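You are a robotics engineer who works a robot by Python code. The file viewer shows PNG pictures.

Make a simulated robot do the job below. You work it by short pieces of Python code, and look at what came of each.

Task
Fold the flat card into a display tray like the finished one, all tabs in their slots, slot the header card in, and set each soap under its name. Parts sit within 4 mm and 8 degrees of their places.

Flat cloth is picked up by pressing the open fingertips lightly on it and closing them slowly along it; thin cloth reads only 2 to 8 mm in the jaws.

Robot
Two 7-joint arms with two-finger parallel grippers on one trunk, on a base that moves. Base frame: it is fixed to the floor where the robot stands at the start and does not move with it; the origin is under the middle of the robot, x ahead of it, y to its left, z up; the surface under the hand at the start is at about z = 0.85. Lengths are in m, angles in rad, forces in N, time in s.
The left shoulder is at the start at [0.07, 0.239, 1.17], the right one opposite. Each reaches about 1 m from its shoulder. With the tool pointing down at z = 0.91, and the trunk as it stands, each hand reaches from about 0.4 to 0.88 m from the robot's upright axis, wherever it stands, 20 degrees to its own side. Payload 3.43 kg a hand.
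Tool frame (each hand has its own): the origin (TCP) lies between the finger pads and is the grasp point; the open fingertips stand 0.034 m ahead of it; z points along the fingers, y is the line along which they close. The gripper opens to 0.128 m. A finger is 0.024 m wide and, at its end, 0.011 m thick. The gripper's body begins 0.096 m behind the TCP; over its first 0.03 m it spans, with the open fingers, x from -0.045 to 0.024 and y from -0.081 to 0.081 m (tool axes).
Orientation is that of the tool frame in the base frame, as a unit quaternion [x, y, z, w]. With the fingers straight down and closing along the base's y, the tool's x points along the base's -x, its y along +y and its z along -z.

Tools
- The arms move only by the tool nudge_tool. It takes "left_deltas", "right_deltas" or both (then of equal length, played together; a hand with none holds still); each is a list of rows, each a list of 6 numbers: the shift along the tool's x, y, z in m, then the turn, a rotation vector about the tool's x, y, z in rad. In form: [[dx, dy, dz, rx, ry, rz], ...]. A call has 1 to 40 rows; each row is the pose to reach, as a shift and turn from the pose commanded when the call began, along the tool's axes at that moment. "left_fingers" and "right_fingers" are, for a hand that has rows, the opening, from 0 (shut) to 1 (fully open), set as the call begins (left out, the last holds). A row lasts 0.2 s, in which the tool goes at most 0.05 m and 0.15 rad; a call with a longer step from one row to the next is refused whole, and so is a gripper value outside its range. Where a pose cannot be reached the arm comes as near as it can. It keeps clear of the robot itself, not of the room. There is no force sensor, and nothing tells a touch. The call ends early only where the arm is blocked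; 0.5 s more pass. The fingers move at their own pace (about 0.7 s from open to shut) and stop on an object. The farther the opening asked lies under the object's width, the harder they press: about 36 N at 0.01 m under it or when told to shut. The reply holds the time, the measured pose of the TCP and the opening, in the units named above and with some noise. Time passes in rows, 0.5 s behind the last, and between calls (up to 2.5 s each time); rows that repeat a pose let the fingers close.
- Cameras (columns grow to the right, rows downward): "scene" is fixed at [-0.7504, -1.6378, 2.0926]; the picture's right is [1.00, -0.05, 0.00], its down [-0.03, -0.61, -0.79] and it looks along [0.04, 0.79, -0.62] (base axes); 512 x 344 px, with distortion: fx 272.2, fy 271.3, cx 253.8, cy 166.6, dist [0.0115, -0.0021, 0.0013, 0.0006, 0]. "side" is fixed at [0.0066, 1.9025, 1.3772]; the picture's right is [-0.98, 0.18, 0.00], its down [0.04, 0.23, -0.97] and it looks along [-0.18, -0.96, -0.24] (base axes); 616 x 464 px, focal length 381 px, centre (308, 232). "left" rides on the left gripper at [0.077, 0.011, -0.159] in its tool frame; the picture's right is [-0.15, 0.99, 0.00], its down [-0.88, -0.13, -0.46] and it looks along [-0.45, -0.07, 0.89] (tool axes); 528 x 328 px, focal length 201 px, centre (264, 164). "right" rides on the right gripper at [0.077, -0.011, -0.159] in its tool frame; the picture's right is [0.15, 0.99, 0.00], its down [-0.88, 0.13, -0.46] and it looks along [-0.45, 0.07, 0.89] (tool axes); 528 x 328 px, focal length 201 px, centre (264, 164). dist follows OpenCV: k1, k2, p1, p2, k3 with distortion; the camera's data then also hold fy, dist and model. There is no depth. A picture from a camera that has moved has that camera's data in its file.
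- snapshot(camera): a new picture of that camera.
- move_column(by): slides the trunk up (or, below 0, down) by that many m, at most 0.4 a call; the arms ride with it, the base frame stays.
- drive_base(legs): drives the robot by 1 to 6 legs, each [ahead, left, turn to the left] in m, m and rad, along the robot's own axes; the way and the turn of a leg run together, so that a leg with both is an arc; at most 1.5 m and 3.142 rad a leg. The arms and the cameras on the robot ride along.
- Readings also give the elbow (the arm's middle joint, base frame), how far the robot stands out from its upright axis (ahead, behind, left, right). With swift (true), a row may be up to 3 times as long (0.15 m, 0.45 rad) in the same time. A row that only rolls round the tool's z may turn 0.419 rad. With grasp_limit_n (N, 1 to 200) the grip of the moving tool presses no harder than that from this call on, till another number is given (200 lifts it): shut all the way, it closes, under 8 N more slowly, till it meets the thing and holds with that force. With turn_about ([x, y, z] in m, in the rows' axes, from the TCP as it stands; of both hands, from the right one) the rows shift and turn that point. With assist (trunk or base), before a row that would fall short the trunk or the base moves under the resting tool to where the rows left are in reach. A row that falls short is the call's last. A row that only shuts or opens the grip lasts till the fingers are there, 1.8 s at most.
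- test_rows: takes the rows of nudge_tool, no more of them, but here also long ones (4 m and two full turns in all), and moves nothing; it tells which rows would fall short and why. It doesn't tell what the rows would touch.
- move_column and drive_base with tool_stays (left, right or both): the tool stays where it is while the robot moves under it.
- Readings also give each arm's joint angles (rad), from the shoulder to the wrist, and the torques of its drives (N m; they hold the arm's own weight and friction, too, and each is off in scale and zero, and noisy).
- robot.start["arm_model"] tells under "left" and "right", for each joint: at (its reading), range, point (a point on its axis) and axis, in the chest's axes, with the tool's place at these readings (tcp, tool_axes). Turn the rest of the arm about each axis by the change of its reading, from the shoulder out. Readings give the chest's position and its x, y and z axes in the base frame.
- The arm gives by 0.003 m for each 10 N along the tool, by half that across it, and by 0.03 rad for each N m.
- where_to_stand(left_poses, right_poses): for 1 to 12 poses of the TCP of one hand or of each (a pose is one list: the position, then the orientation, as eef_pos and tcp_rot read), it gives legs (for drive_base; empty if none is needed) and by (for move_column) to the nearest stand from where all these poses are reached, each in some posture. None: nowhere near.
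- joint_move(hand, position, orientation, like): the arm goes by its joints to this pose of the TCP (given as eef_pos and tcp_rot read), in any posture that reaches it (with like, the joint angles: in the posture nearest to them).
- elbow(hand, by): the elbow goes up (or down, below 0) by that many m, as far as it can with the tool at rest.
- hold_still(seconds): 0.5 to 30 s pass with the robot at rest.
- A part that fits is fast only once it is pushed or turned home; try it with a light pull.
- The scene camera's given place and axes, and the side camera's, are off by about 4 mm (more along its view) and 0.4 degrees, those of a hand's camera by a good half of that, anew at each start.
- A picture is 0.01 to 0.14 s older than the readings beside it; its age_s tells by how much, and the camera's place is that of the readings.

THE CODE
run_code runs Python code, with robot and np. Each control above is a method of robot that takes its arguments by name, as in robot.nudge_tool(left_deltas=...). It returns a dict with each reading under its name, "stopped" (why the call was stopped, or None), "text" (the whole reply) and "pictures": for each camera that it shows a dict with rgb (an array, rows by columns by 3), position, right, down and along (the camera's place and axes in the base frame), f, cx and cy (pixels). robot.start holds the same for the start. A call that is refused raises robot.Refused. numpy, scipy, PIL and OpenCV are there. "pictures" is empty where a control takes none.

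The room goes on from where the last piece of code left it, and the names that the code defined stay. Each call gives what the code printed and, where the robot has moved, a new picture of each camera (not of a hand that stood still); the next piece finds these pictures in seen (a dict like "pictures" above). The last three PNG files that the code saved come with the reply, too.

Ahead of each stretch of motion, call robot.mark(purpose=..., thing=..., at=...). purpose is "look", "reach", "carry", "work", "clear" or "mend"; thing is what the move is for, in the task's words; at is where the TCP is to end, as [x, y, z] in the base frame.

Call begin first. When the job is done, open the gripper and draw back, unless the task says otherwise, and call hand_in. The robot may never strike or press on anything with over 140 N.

Request:
begin()

```text
The code runs in /workdir/runs/start0.
clock: 0.0
left_eef_pos: [0.736, 0.0845, 1.1014]
left_tcp_rot: [0.0, 1.0, 0.002, -0.001]
left_width: 0.128
left_joint angles: [1.648, 0.194, -1.171, 1.028, 1.414, -1.962, 0.819]
left_joint torques: [35.68, -3.25, 5.97, 3.71, 0.02, 0.19, -0.57]
left_elbow: [0.4921, 0.2933, 1.2155]
right_eef_pos: [0.4685, -0.3143, 1.1844]
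right_tcp_rot: [0.0, 1.0, 0.001, 0.0]
right_width: 0.1278
right_joint angles: [-0.337, 2.379, 0.611, 2.005, -0.833, 1.375, -2.395]
right_joint torques: [15.11, 13.22, 6.56, -5.86, -0.01, -0.36, -0.13]
right_elbow: [0.202, -0.5215, 1.466]
trunk travel left (down, up): [-0.65, 0.29]
robot x, y, heading: [0.0008, 0.0016, -0.002]
stands out: [0.794, 0.299, 0.378, 0.611]
chest position: [0.0051, -0.0008, 1.1696]
chest axes: [[1.0, 0.0, -0.0041], [0.0, 1.0, 0.001], [0.0041, -0.001, 1.0]]
at 0 s; pictures: scene, right, left, side
```

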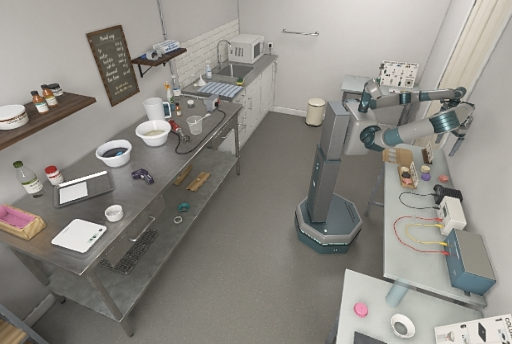

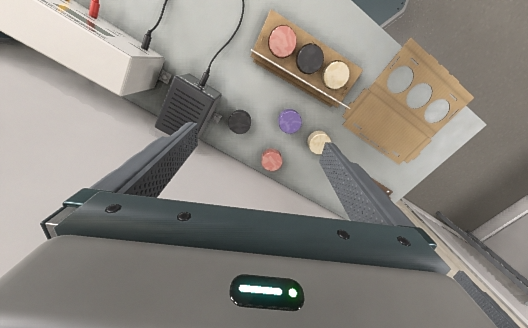

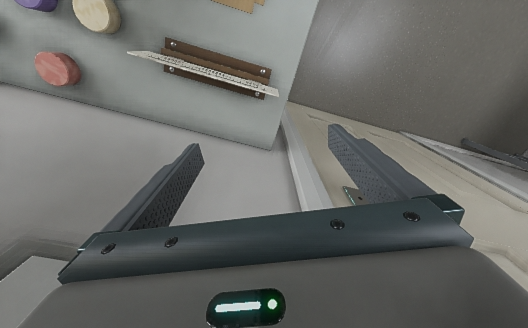

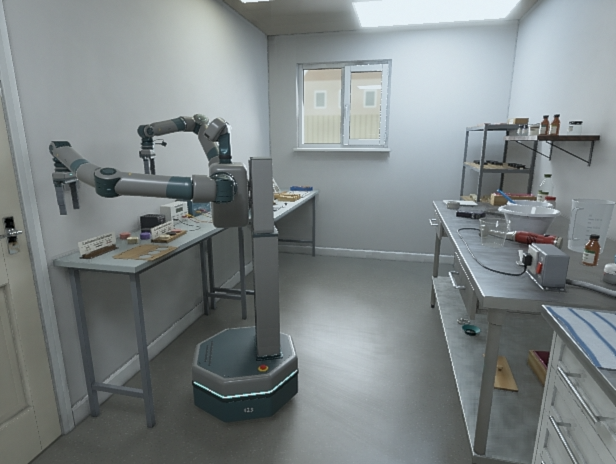

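```python
from PIL import Image
import cv2, os
print(robot.start.keys())
for k,p in robot.start['pictures'].items():
    print(k,{a:(b if a!='rgb' else b.shape) for a,b in p.items()})
def up(p,box=None,s=3,name='a.png'):
    im=Image.fromarray(p['rgb'] if isinstance(p,dict) else p)
    if box: im=im.crop(box)
    im=im.resize((int(im.width*s),int(im.height*s)),Image.BICUBIC); im.save(name)
P=robot.start['pictures']
up(P['right'],(220,0,528,220),5,'a.png')
up(P['left'],(0,0,330,170),4,'b.png')
up(P['side'],(50,200,230,290),8,'c.png')
print(robot.start['arm_model'])
print(robot.start['text'])
```

```text
dict_keys(['stopped', 'text', 'clock', 'left_eef_pos', 'left_tcp_rot', 'left_width', 'left_joint angles', 'left_joint torques', 'left_elbow', 'right_eef_pos', 'right_tcp_rot', 'right_width', 'right_joint angles', 'right_joint torques', 'right_elbow', 'trunk travel left (down, up)', 'robot x, y, heading', 'stands out', 'chest position', 'chest axes', 'pictures', 'arm_model'])
scene {'position': array([-0.7504, -1.6378,  2.0926]), 'right': array([ 0.9989, -0.0471,  0.    ]), 'down': array([-0.029 , -0.6149, -0.788 ]), 'along': array([ 0.0371,  0.7872, -0.6156]), 'f': 272.2, 'cx': 253.8, 'cy': 166.6, 'fy': 271.3, 'dist': array([ 0.0115, -0.0021,  0.0013,  0.0006,  0.    ]), 'model': 'radial', 'age_s': 0.045, 'rgb': (344, 512, 3)}
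right {'position': array([ 0.3945, -0.3249,  1.3426]), 'right': array([-1.467e-01,  9.892e-01,  3.000e-04]), 'down': array([0.8815, 0.1306, 0.4539]), 'along': array([ 0.449 ,  0.0668, -0.8911]), 'f': 200.9, 'cx': 264.0, 'cy': 164.0, 'age_s': 0.039, 'rgb': (328, 528, 3)}
left {'position': array([0.66  , 0.0951, 1.2609]), 'right': array([ 1.459e-01,  9.893e-01, -4.000e-04]), 'down': array([ 0.8808, -0.1297,  0.4556]), 'along': array([ 0.4506, -0.0668, -0.8902]), 'f': 200.9, 'cx': 264.0, 'cy': 164.0, 'age_s': 0.034, 'rgb': (328, 528, 3)}
side {'position': array([0.0066, 1.9025, 1.3772]), 'right': array([-0.9833,  0.1821,  0.    ]), 'down': array([ 0.0428,  0.2311, -0.972 ]), 'along': array([-0.177 , -0.9557, -0.2351]), 'f': 380.8, 'cx': 308.0, 'cy': 232.0, 'age_s': 0.03, 'rgb': (464, 616, 3)}
{'left': {'at': [1.64829, 0.19391, -1.17112, 1.02817, 1.41354, -1.96192, 0.81804], 'range': [[-1.15192, 2.96706], [-0.40143, 2.56563], [-2.56563, 2.56563], [0.03491, 2.51327], [-2.86234, 2.86234], [-2.00713, 2.00713], [-3.00197, 3.00197]], 'point': [[0.0652, 0.1645, 0.0005], [0.0652, 0.2407, 0.0004], [0.1909, 0.2654, 0.0106], [0.4889, 0.2938, 0.0478], [0.5816, 0.2418, 0.0848], [0.7256, 0.0875, 0.1733], [0.726, 0.0874, 0.1183]], 'axis': [[0.0, -1.0, 0.001], [-0.0816, 0.001, 0.9967], [-0.978, -0.1928, -0.0799], [0.1499, -0.3828, -0.9116], [-0.6294, 0.6741, -0.3866], [-0.7296, -0.6839, -0.0046], [-0.0073, 0.001, 1.0]], 'slides': [False, False, False, False, False, False, False], 'tcp': [0.7274, 0.0872, -0.0627], 'tool_axes': [[-1.0, -0.0002, -0.0073], [-0.0002, 1.0, -0.001], [0.0073, -0.001, -1.0]]}, 'right': {'at': [-0.33702, 2.37819, 0.61156, 2.00486, -0.83182, 1.3748, -2.39389], 'range': [[-1.15192, 2.96706], [-0.40143, 2.56563], [-2.56563, 2.56563], [0.03491, 2.51327], [-2.86234, 2.86234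], [-2.00713, 2.00713], [-3.00197, 3.00197]], 'point': [[0.0652, -0.1621, 0.0008], [0.0652, -0.2382, 0.0009], [0.0955, -0.327, 0.0887], [0.1958, -0.5205, 0.2972], [0.2928, -0.4635, 0.2985], [0.4577, -0.3108, 0.2549], [0.4581, -0.3109, 0.1999]], 'axis': [[0.0, -1.0, 0.001], [-0.9451, 0.0003, 0.3267], [0.2361, -0.6907, 0.6836], [-0.3577, 0.5923, 0.722], [0.7205, 0.6669, -0.1901], [-0.6801, 0.7331, -0.0055], [0.0072, -0.0008, -1.0]], 'slides': [False, False, False, False, False, False, False], 'tcp': [0.4594, -0.311, 0.0189], 'tool_axes': [[-1.0, -0.0002, -0.0072], [-0.0002, 1.0, -0.0008], [0.0072, -0.0008, -1.0]]}}
clock: 0.0
left_eef_pos: [0.736, 0.0845, 1.1014]
left_tcp_rot: [0.0, 1.0, 0.002, -0.001]
left_width: 0.128
left_joint angles: [1.648, 0.194, -1.171, 1.028, 1.414, -1.962, 0.819]
left_joint torques: [35.68, -3.25, 5.97, 3.71, 0.02, 0.19, -0.57]
left_elbow: [0.4921, 0.2933, 1.2155]
right_eef_pos: [0.4685, -0.3143, 1.1844]
right_tcp_rot: [0.0, 1.0, 0.001, 0.0]
right_width: 0.1278
right_joint angles: [-0.337, 2.379, 0.611, 2.005, -0.833, 1.375, -2.395]
right_joint torques: [15.11, 13.22, 6.56, -5.86, -0.01, -0.36, -0.13]
right_elbow: [0.202, -0.5215, 1.466]
trunk travel left (down, up): [-0.65, 0.29]
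robot x, y, heading: [0.0008, 0.0016, -0.002]
stands out: [0.794, 0.299, 0.378, 0.611]
chest position: [0.0051, -0.0008, 1.1696]
chest axes: [[1.0, 0.0, -0.0041], [0.0, 1.0, 0.001], [0.0041, -0.001, 1.0]]
at 0 s; pictures: a.png, b.png, c.png
```

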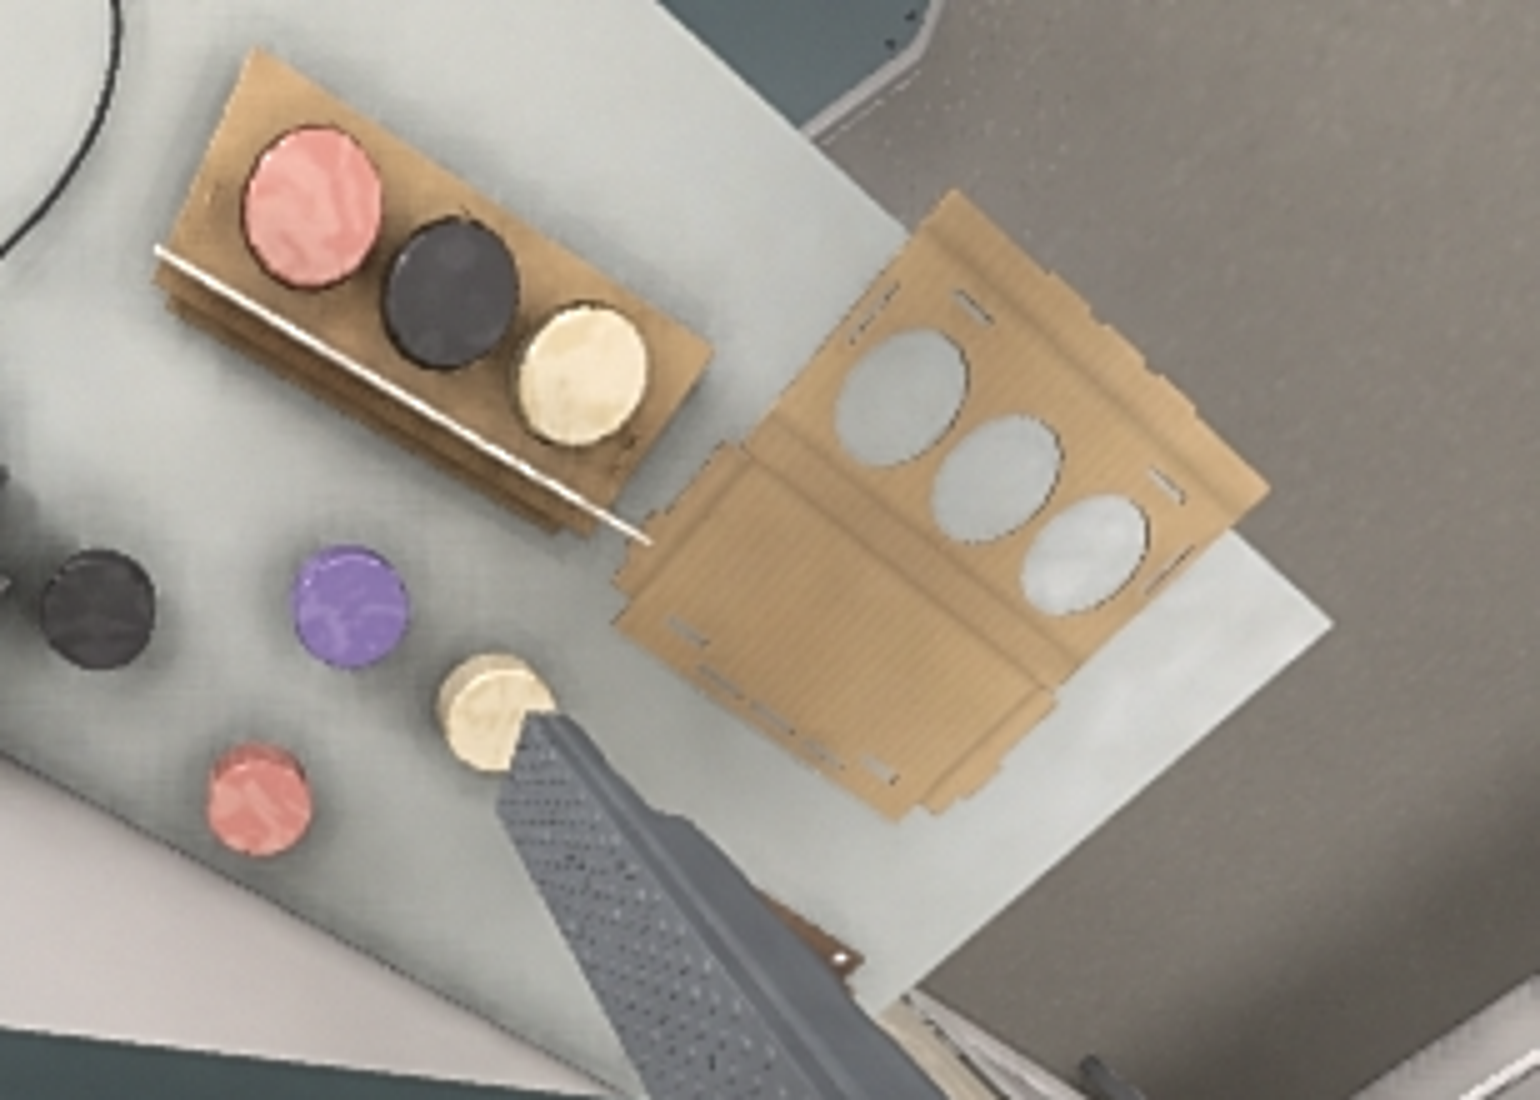

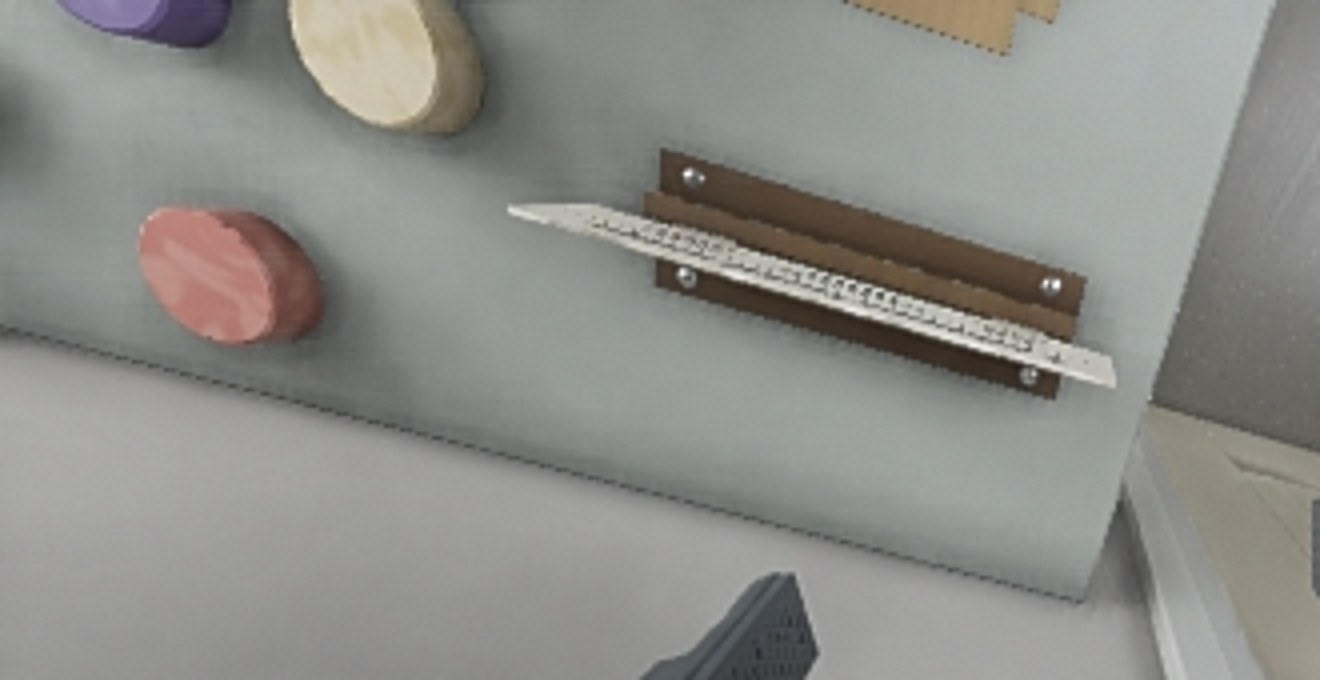

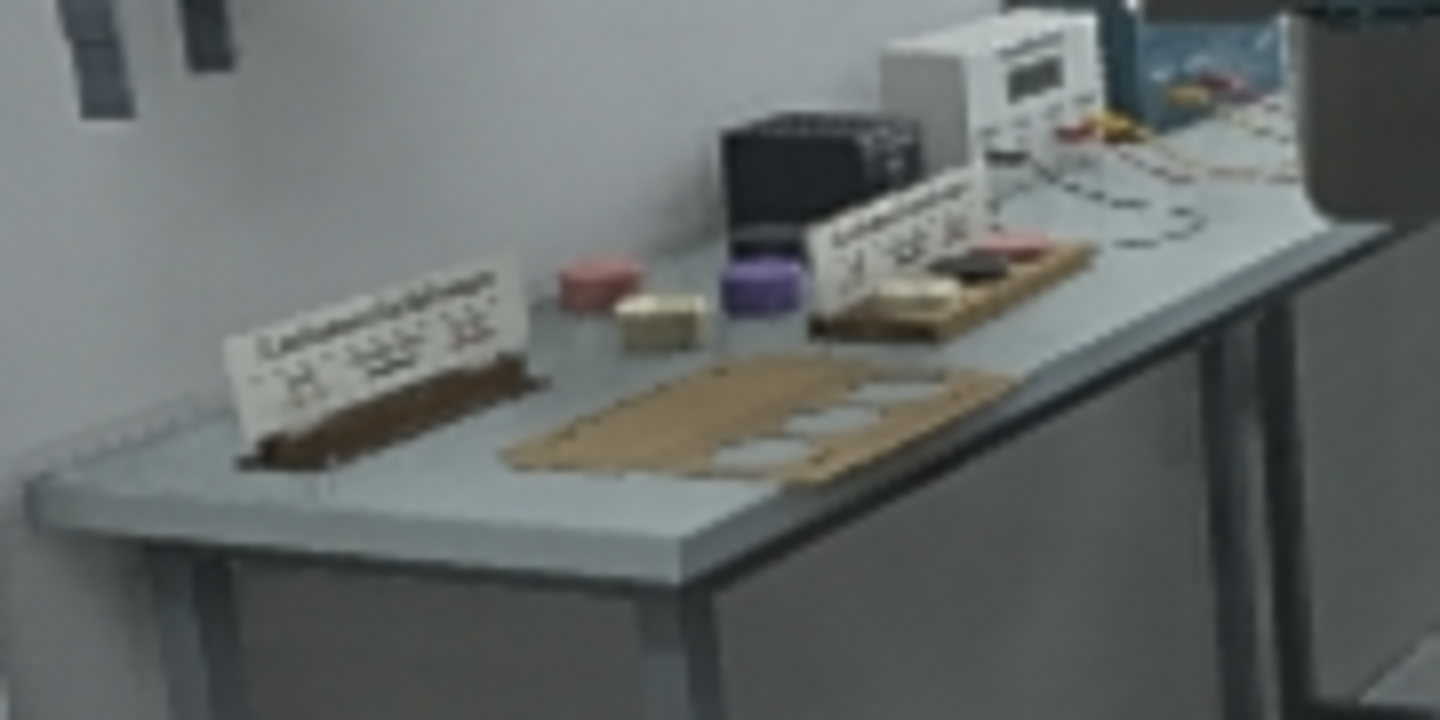

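```python
from scipy.spatial.transform import Rotation as R
np.set_printoptions(precision=4,suppress=True,linewidth=160)
def proj(p,X):
    X=np.asarray(X,float); d=X-np.asarray(p['position'])
    x=d@p['right']; y=d@p['down']; z=d@p['along']
    x=x/z;y=y/z
    if 'dist' in p:
        k1,k2,p1,p2,k3=p['dist']; r2=x*x+y*y
        rad=1+k1*r2+k2*r2*r2+k3*r2**3
        x,y=x*rad+2*p1*x*y+p2*(r2+2*x*x), y*rad+p1*(r2+2*y*y)+2*p2*x*y
    u=p['f']*x+p['cx']; v=p.get('fy',p['f'])*y+p['cy']
    u=np.where(z>0,u,-1e4)
    return np.stack([u,v],-1)
def ray(p,u,v):
    x=(u-p['cx'])/p['f']; y=(v-p['cy'])/p.get('fy',p['f'])
    if 'dist' in p:
        K=np.array([[p['f'],0,p['cx']],[0,p['fy'],p['cy']],[0,0,1]])
        x,y=cv2.undistortPoints(np.array([[[u,v]]],float),K,np.array(p['dist']))[0,0]
    d=x*np.asarray(p['right'])+y*np.asarray(p['down'])+np.asarray(p['along']); return d/np.linalg.norm(d)
def onz(p,u,v,z):
    d=ray(p,u,v); o=np.asarray(p['position']); return o+d*(z-o[2])/d[2]
def tri(obs):
    A=np.zeros((3,3));b=np.zeros(3)
    for p,u,v in obs:
        d=ray(p,u,v);M=np.eye(3)-np.outer(d,d);A+=M;b+=M@p['position']
    X=np.linalg.solve(A,b)
    return X,[proj(p,X)-np.array([u,v]) for p,u,v in obs]
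def ortho(p,z,c,w,h,res=0.0005,ang=0,name=None,grid=0.05,O=None):
    # image up = frame +x', image left = frame +y'
    ex=np.array([np.cos(ang),np.sin(ang),0]); ey=np.array([-np.sin(ang),np.cos(ang),0])
    O=np.zeros(3) if O is None else np.array([O[0],O[1],0])
    W=int(w/res);H=int(h/res)
    jj,ii=np.meshgrid(np.arange(W),np.arange(H))
    a=c[0]-(ii-H/2)*res; b=c[1]-(jj-W/2)*res
    X=O+a[...,None]*ex+b[...,None]*ey+np.array([0,0,z])
    uv=proj(p,X).astype(np.float32)-0.5
    im=cv2.remap(p['rgb'],uv[...,0],uv[...,1],cv2.INTER_CUBIC)
    if grid:
        im=im.copy()
        for g in np.arange(np.ceil((c[0]-h/2)/grid),np.floor((c[0]+h/2)/grid)+1)*grid:
            i=int(round(H/2-(g-c[0])/res)); 
            for g2 in np.arange(np.ceil((c[1]-w/2)/grid),np.floor((c[1]+w/2)/grid)+1)*grid:
                j=int(round(W/2-(g2-c[1])/res)); cv2.drawMarker(im,(j,i),(0,0,255),cv2.MARKER_CROSS,7,1)
            cv2.putText(im,'%.3f'%g,(2,i+4),0,0.4,(255,0,0),1)
        for g in np.arange(np.ceil((c[1]-w/2)/grid),np.floor((c[1]+w/2)/grid)+1)*grid:
            j=int(round(W/2-(g-c[1])/res)); cv2.putText(im,'%.3f'%g,(j-20,12),0,0.4,(255,0,0),1)
    if name: Image.fromarray(im).save(name)
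    return im
ortho(P['right'],0.85,(0.55,-0.15),0.8,0.6,0.0006,name='a.png')
ortho(P['left'],0.85,(0.7,-0.05),0.6,0.4,0.0006,name='b.png')
up(P['scene'],(370,120,470,220),10,'c.png')
```

```text
at 0 s; pictures: a.png, b.png, c.png
```

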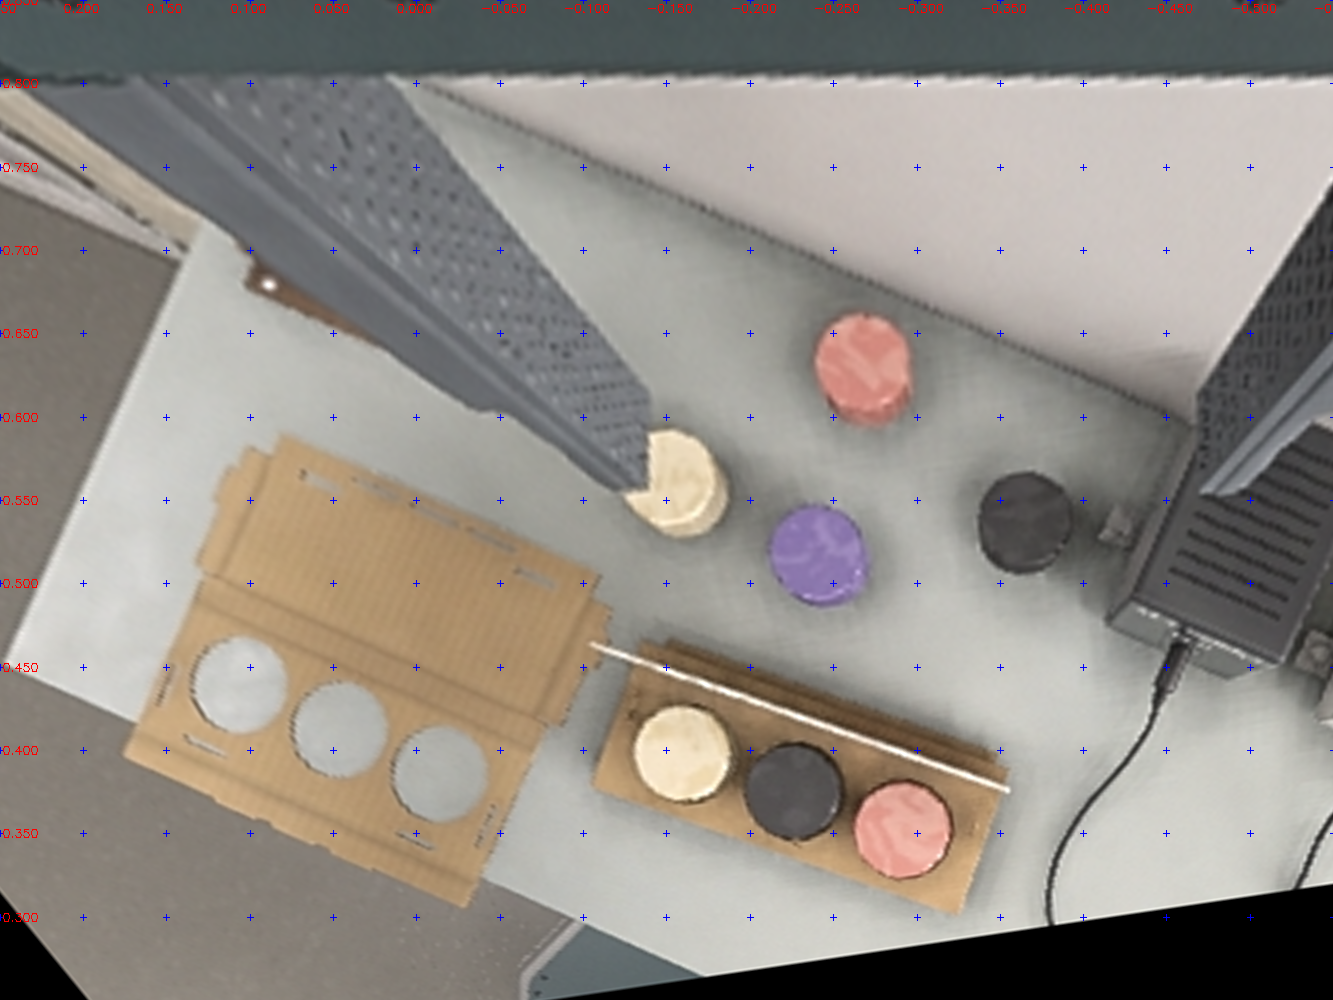

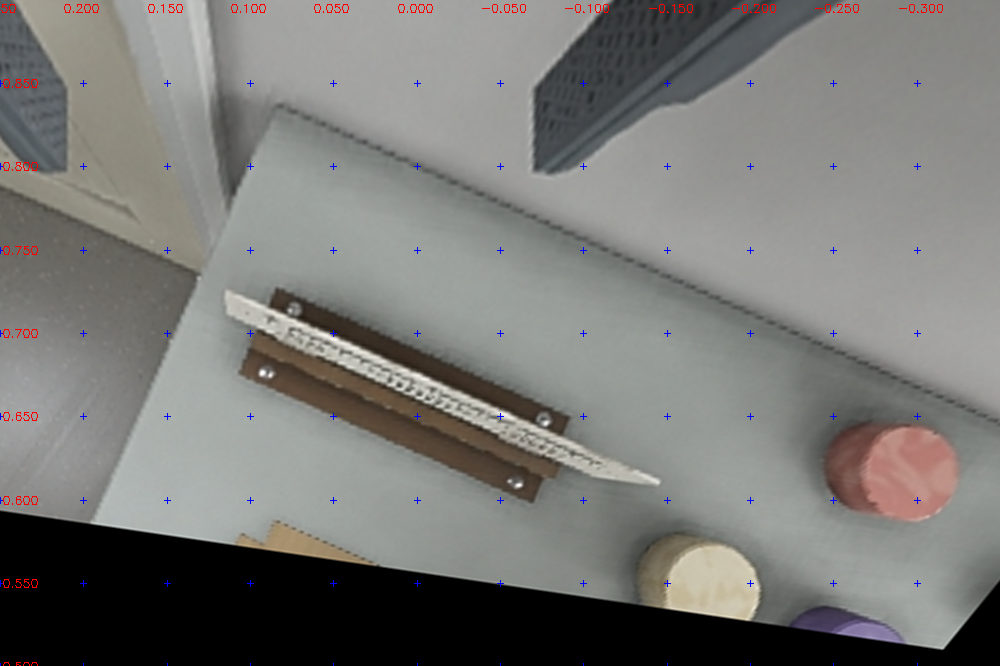

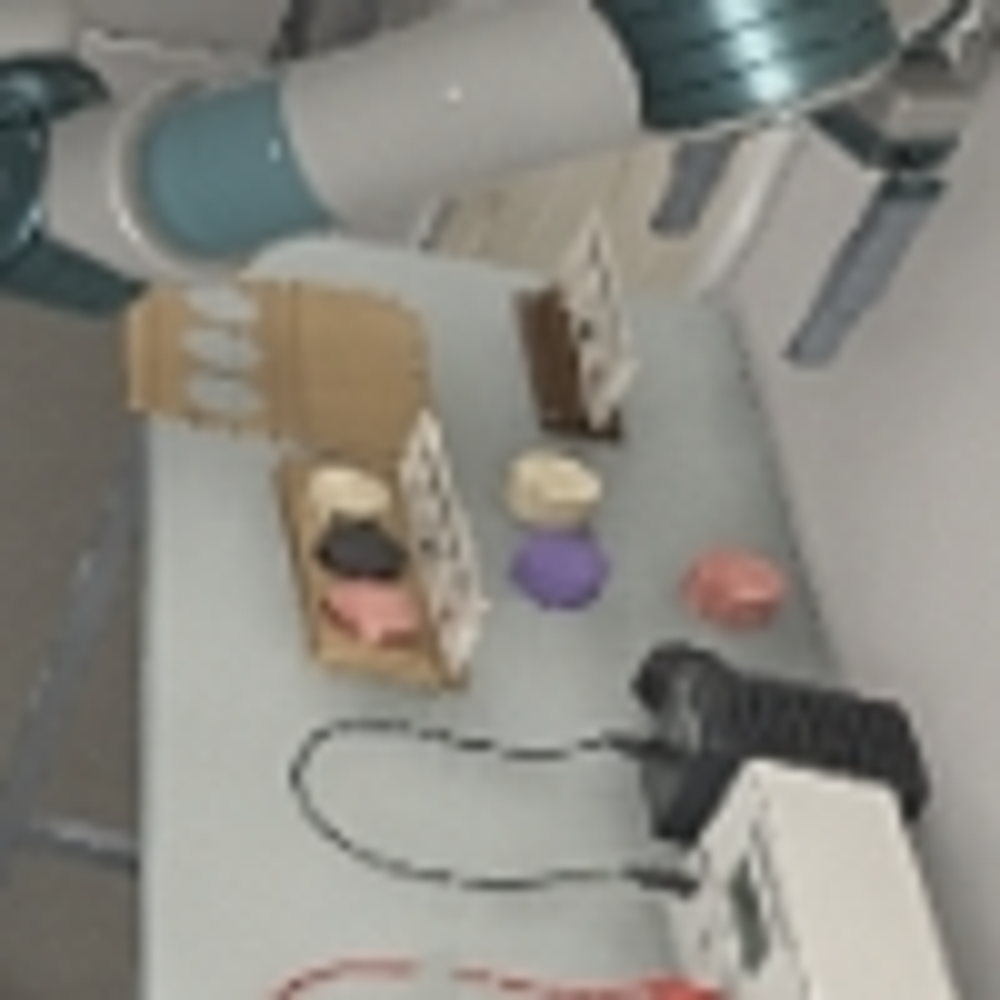

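```python
def snap(cam,n=6):
    ps=[robot.snapshot(camera=cam)['pictures'][cam] for i in range(n)]
    p=dict(ps[-1]); p['rgb']=np.clip(np.mean([q['rgb'].astype(float) for q in ps],0)+.5,0,255).astype(np.uint8)
    for k in ['position','right','down','along']: p[k]=np.mean([q[k] for q in ps],0)
    return p
r0=snap('right'); l0=snap('left'); s0=snap('side'); c0=snap('scene')
A0=np.radians(-23.3)
ortho(r0,0.85,(0.42,0.19),0.34,0.30,0.00028,ang=A0,name='a.png',grid=0.02)
ortho(r0,0.87,(0.45,-0.06),0.34,0.20,0.00028,ang=A0,name='b.png',grid=0.02)
up(s0,(70,222,190,267),12,'c.png')
print(robot.snapshot(camera='right')['text'])
```

```text
taken
at 0 s; pictures: a.png, b.png, c.png
```

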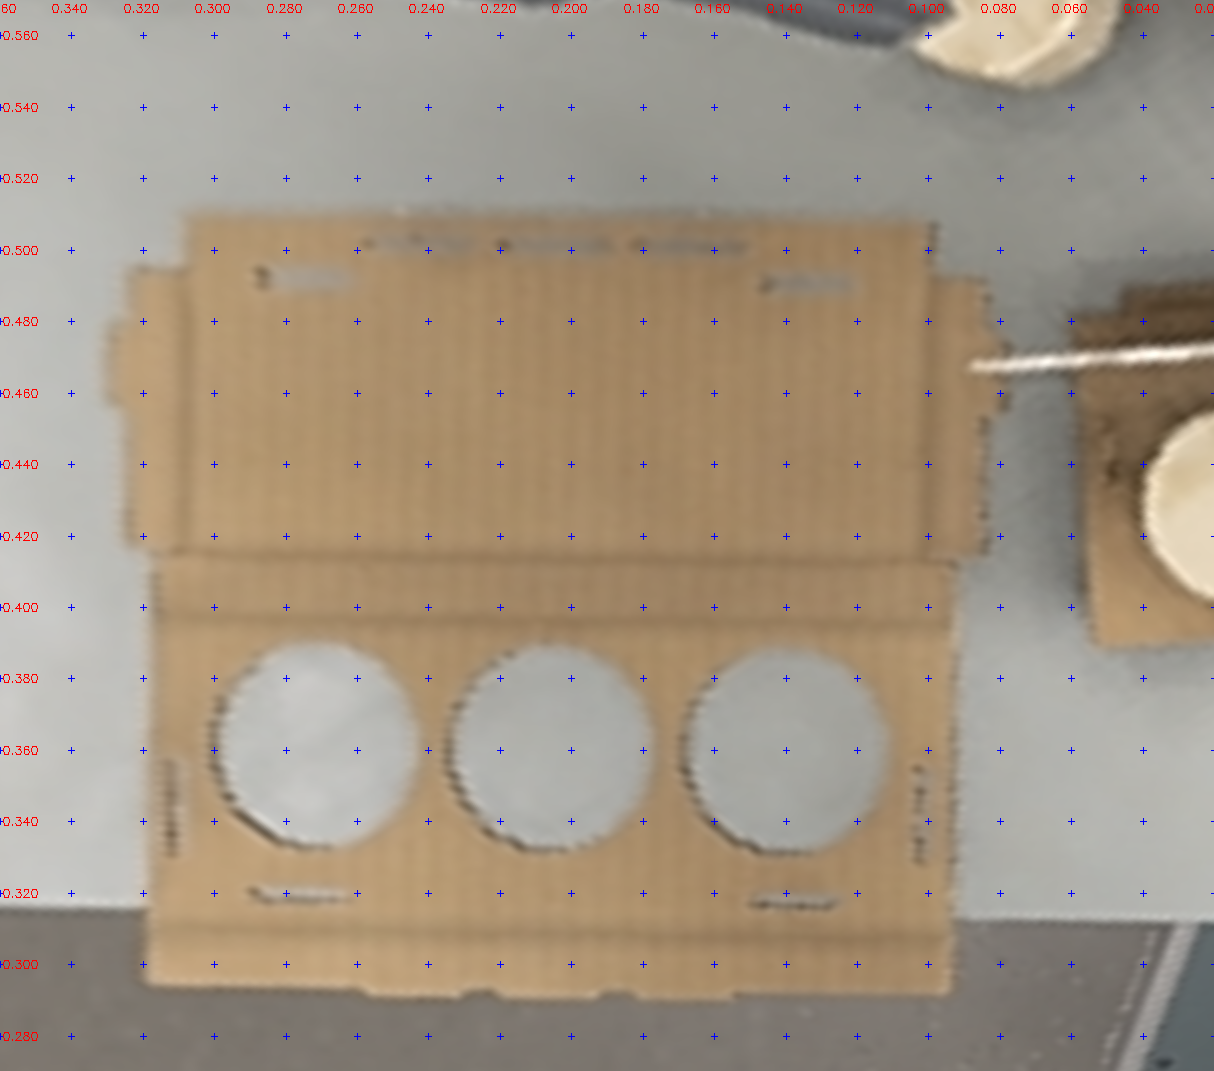

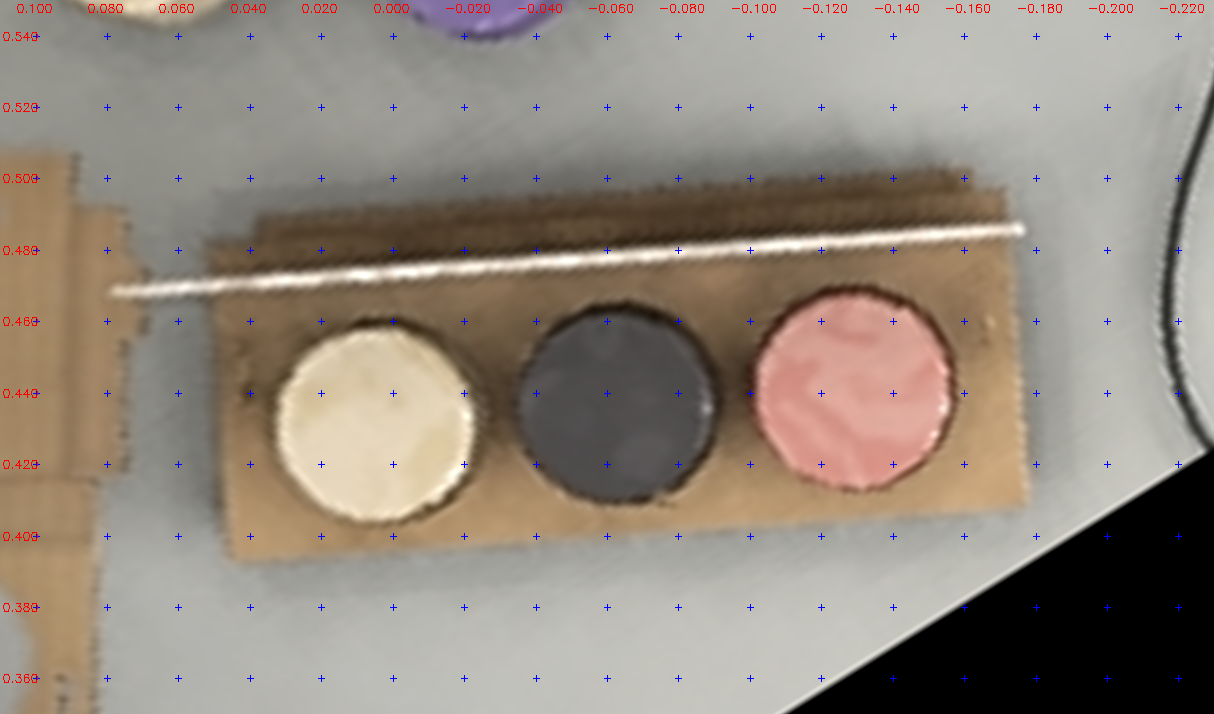

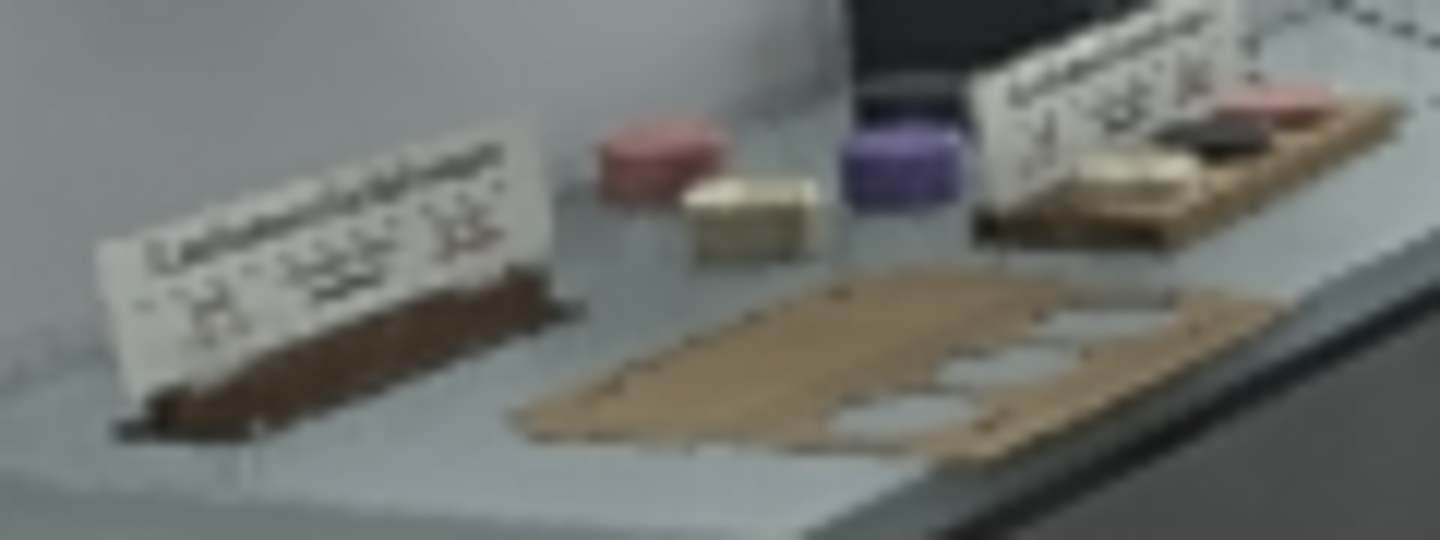

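```python
RT=R.from_euler('z',A0).as_matrix()
def T2B(p): return RT@np.asarray(p,float)
def B2T(p): return np.asarray(p,float)@RT
def axes(z,x):
    z=np.array(z,float);z/=np.linalg.norm(z);x=np.array(x,float);x-=z*(x@z);x/=np.linalg.norm(x)
    return np.stack([x,np.cross(z,x),z],1)
def pose7(p,M): return list(T2B(p))+list(R.from_matrix(RT@M).as_quat())
AM=robot.start['arm_model']
def fk(hand,q,full=False):
    m=AM[hand];Rm=np.eye(3);t=np.zeros(3);pts=[];axs=[]
    for i in range(7):
        a=np.array(m['axis'][i]);a/=np.linalg.norm(a);p=np.array(m['point'][i])
        pts.append(Rm@p+t);axs.append(Rm@a)
        Ri=R.from_rotvec(a*(q[i]-m['at'][i])).as_matrix()
        t=Rm@(p-Ri@p)+t;Rm=Rm@Ri
    P_=Rm@np.array(m['tcp'])+t;M=Rm@np.array(m['tool_axes']).T
    return (P_,M,np.array(pts),np.array(axs)) if full else (P_,M)
def ik(hand,p,M,q0,it=100):
    q=np.array(q0,float);rg=np.array(AM[hand]['range'])
    for k in range(it):
        P_,M_,pts,axs=fk(hand,q,True)
        e=np.r_[p-P_,0.3*R.from_matrix(M@M_.T).as_rotvec()]
        if np.linalg.norm(e)<2e-4: break
        J=np.vstack([np.cross(axs,P_-pts).T,0.3*axs.T])
        dq=J.T@np.linalg.solve(J@J.T+1e-3*np.eye(6),e)
        dq*=min(1,0.25/np.abs(dq).max())
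        q=np.clip(q+dq,rg[:,0]+.03,rg[:,1]-.03)
    return q,np.linalg.norm(e)
st=robot.start
rx=lambda a:R.from_euler('x',a,degrees=True).as_matrix()
ry=lambda a:R.from_euler('y',a,degrees=True).as_matrix()
rz=lambda a:R.from_euler('z',a,degrees=True).as_matrix()
DOWN=axes([0,0,-1],[-1,0,0])
# left hand sideways: fingers to -y', camera toward robot
SIDE=axes([0,-1,0],[-1,0,0])
for x0 in (-0.12,-0.18):
  ch=np.array([x0+0.005,0.2,1.17])
  q=np.array(st['left_joint angles'])
  p0=np.array([0.736+x0,0.285,1.10]);p1=np.array([0.29,0.34,0.85])
  for s in np.linspace(0,1,10):
    q,e=ik('left',p0+(p1-p0)*s-ch,rx(-90*s)@DOWN,q)
  print(x0,q,e,fk('left',q,True)[2][3]+ch)
  for a in range(0,181,30):
    q,e=ik('left',p1+np.array([a/180*0.12,0,0.05*np.sin(np.radians(a))])-ch,ry(a)@SIDE,q);print(a,q,round(e,4))
print(rx(-90)@DOWN,SIDE)
```

```text
-0.12 [ 0.0218  0.7687 -0.3774  1.9603  2.2517 -1.0368  0.0685] 1.589501442551212e-05 [-0.0113  0.7296  0.8548]
0 [ 0.0218  0.7687 -0.3774  1.9603  2.2517 -1.0368  0.0685] 0.0
30 [ 0.1412  0.8498 -0.4953  1.9653  2.3483 -0.9541  0.5765] 0.0001
60 [ 0.2732  0.9114 -0.6272  1.9502  2.4505 -0.8935  1.0605] 0.0001
90 [ 0.4039  0.9466 -0.7681  1.9085  2.5529 -0.8606  1.5173] 0.0
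120 [ 0.5223  0.9552 -0.9126  1.8388  2.653  -0.8541  1.949 ] 0.0
150 [ 0.6253  0.9406 -1.0573  1.7434  2.7521 -0.8702  2.3628] 0.0
180 [ 0.7001  0.9038 -1.1745  1.6281  2.8323 -0.9084  2.7864] 0.0002
-0.18 [ 0.1692  0.6979 -0.4003  1.806   2.2366 -1.1152  0.1015] 1.5248489457768993e-05 [-0.0222  0.706   0.844 ]
0 [ 0.1692  0.6979 -0.4003  1.806   2.2366 -1.1152  0.1015] 0.0
30 [ 0.2795  0.7667 -0.5134  1.8025  2.328  -1.0432  0.614 ] 0.0001
60 [ 0.3986  0.8198 -0.6387  1.7795  2.4255 -0.9891  1.1026] 0.0
90 [ 0.515   0.8502 -0.7725  1.7302  2.5254 -0.9595  1.5621] 0.0
120 [ 0.62    0.8563 -0.9103  1.6528  2.6256 -0.9549  1.995 ] 0.0
150 [ 0.7112  0.8395 -1.049   1.5482  2.7263 -0.9738  2.4098] 0.0
180 [ 0.7909  0.8031 -1.1862  1.4207  2.8284 -1.0131  2.819 ] 0.0
[[-1.  0.  0.]
 [ 0.  0. -1.]
 [ 0. -1. -0.]] [[-1. -0.  0.]
 [ 0. -0. -1.]
 [ 0. -1.  0.]]
at 0 s; pictures: none, as the robot has not moved
```

```python
A0=np.radians(-24.1); RT=R.from_euler('z',A0).as_matrix()
for uv,z in [((345,88),0.8),((418,92),0.8),((345,75),0.8)]: print(B2T(onz(c0,*uv,z)))
d=T2B([-0.15,0.235,0])[:2]-np.array([0.0008,0.0016]); th=A0+0.002
V=np.array([[np.sin(th)/th,-(1-np.cos(th))/th],[(1-np.cos(th))/th,np.sin(th)/th]])
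leg=np.linalg.solve(V,d); print(d,leg)
robot.mark(purpose="reach",thing="flat card",at=[float(v) for v in T2B([0.586,0.32,1.10])])
last=robot.drive_base(legs=[[float(leg[0]),float(leg[1]),float(th)]])
print(last['text'])
```

```text
[-0.154   1.6062  0.8   ]
[0.6621 1.79   0.8   ]
[-0.2088  2.0743  0.8   ]
[-0.0418  0.2742] [-0.0985  0.2614]
clock: 1.8
left_eef_pos: [0.6677, 0.0492, 1.1008]
left_tcp_rot: [0.21, 0.978, 0.0, -0.001]
left_width: 0.128
left_joint angles: [1.649, 0.19, -1.173, 1.019, 1.412, -1.962, 0.812]
left_joint torques: [35.32, -2.92, 5.65, 4.49, 0.09, 0.21, -0.61]
left_elbow: [0.5301, 0.332, 1.2173]
right_eef_pos: [0.2604, -0.203, 1.1843]
right_tcp_rot: [0.21, 0.978, 0.0, -0.001]
right_width: 0.1278
right_joint angles: [-0.34, 2.379, 0.611, 2.0, -0.833, 1.374, -2.396]
right_joint torques: [14.57, 12.94, 6.39, -6.27, -0.2, -0.35, -0.13]
right_elbow: [-0.0697, -0.2851, 1.4642]
trunk travel left (down, up): [-0.65, 0.29]
robot x, y, heading: [-0.0396, 0.2722, -0.43]
stands out: [0.793, 0.299, 0.381, 0.606]
chest position: [-0.0358, 0.2732, 1.1703]
chest axes: [[0.9114, -0.4115, -0.0024], [0.4115, 0.9114, -0.0022], [0.0031, 0.001, 1.0]]
at 2 s; pictures: scene, right, left, side
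```

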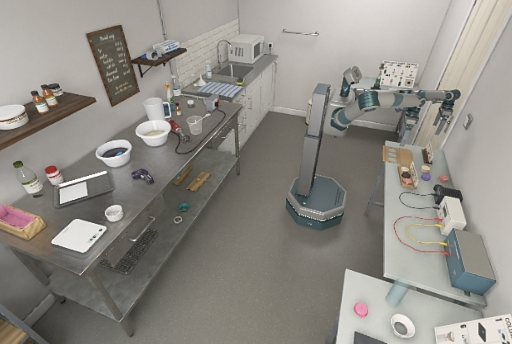

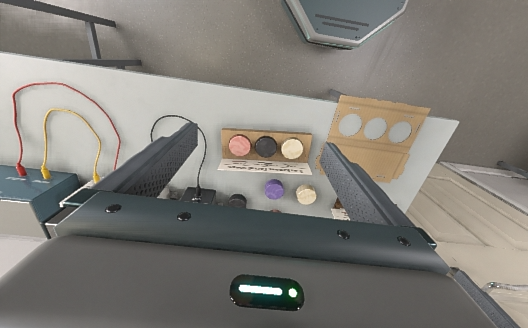

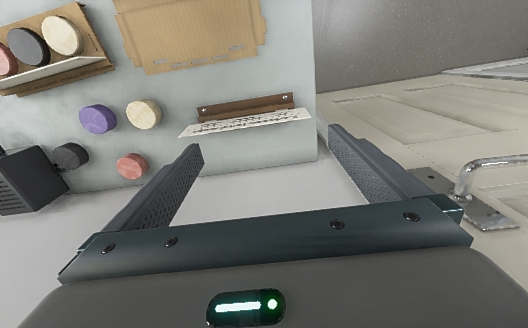

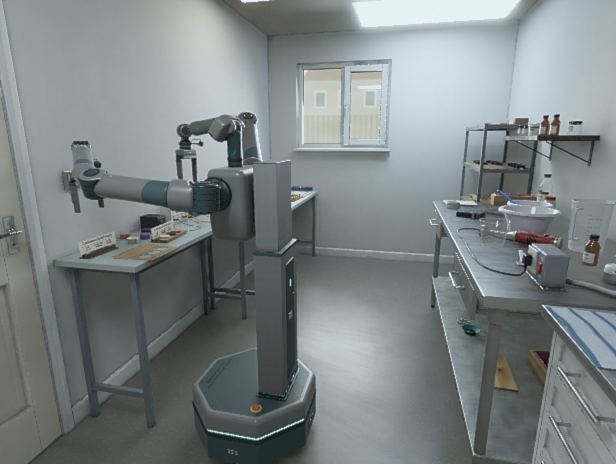

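```python
r1=snap('right'); l1=snap('left')
up(l1,(90,0,330,150),6,'a.png')
ortho(l1,0.85,(0.52,0.20),0.44,0.30,0.0003,ang=A0,name='b.png',grid=0.02)
ortho(r1,0.85,(0.42,0.20),0.44,0.30,0.0003,ang=A0,name='c.png',grid=0.02)
for h in ('left','right'): print(B2T(last[h+'_eef_pos']), B2T(seen[h]['position']))
```

```text
[0.5894 0.3176 1.1008] [0.5132 0.3298 1.2597]
[ 0.3206 -0.079   1.1843] [ 0.2446 -0.0884  1.3437]
at 2 s; pictures: a.png, b.png, c.png
```

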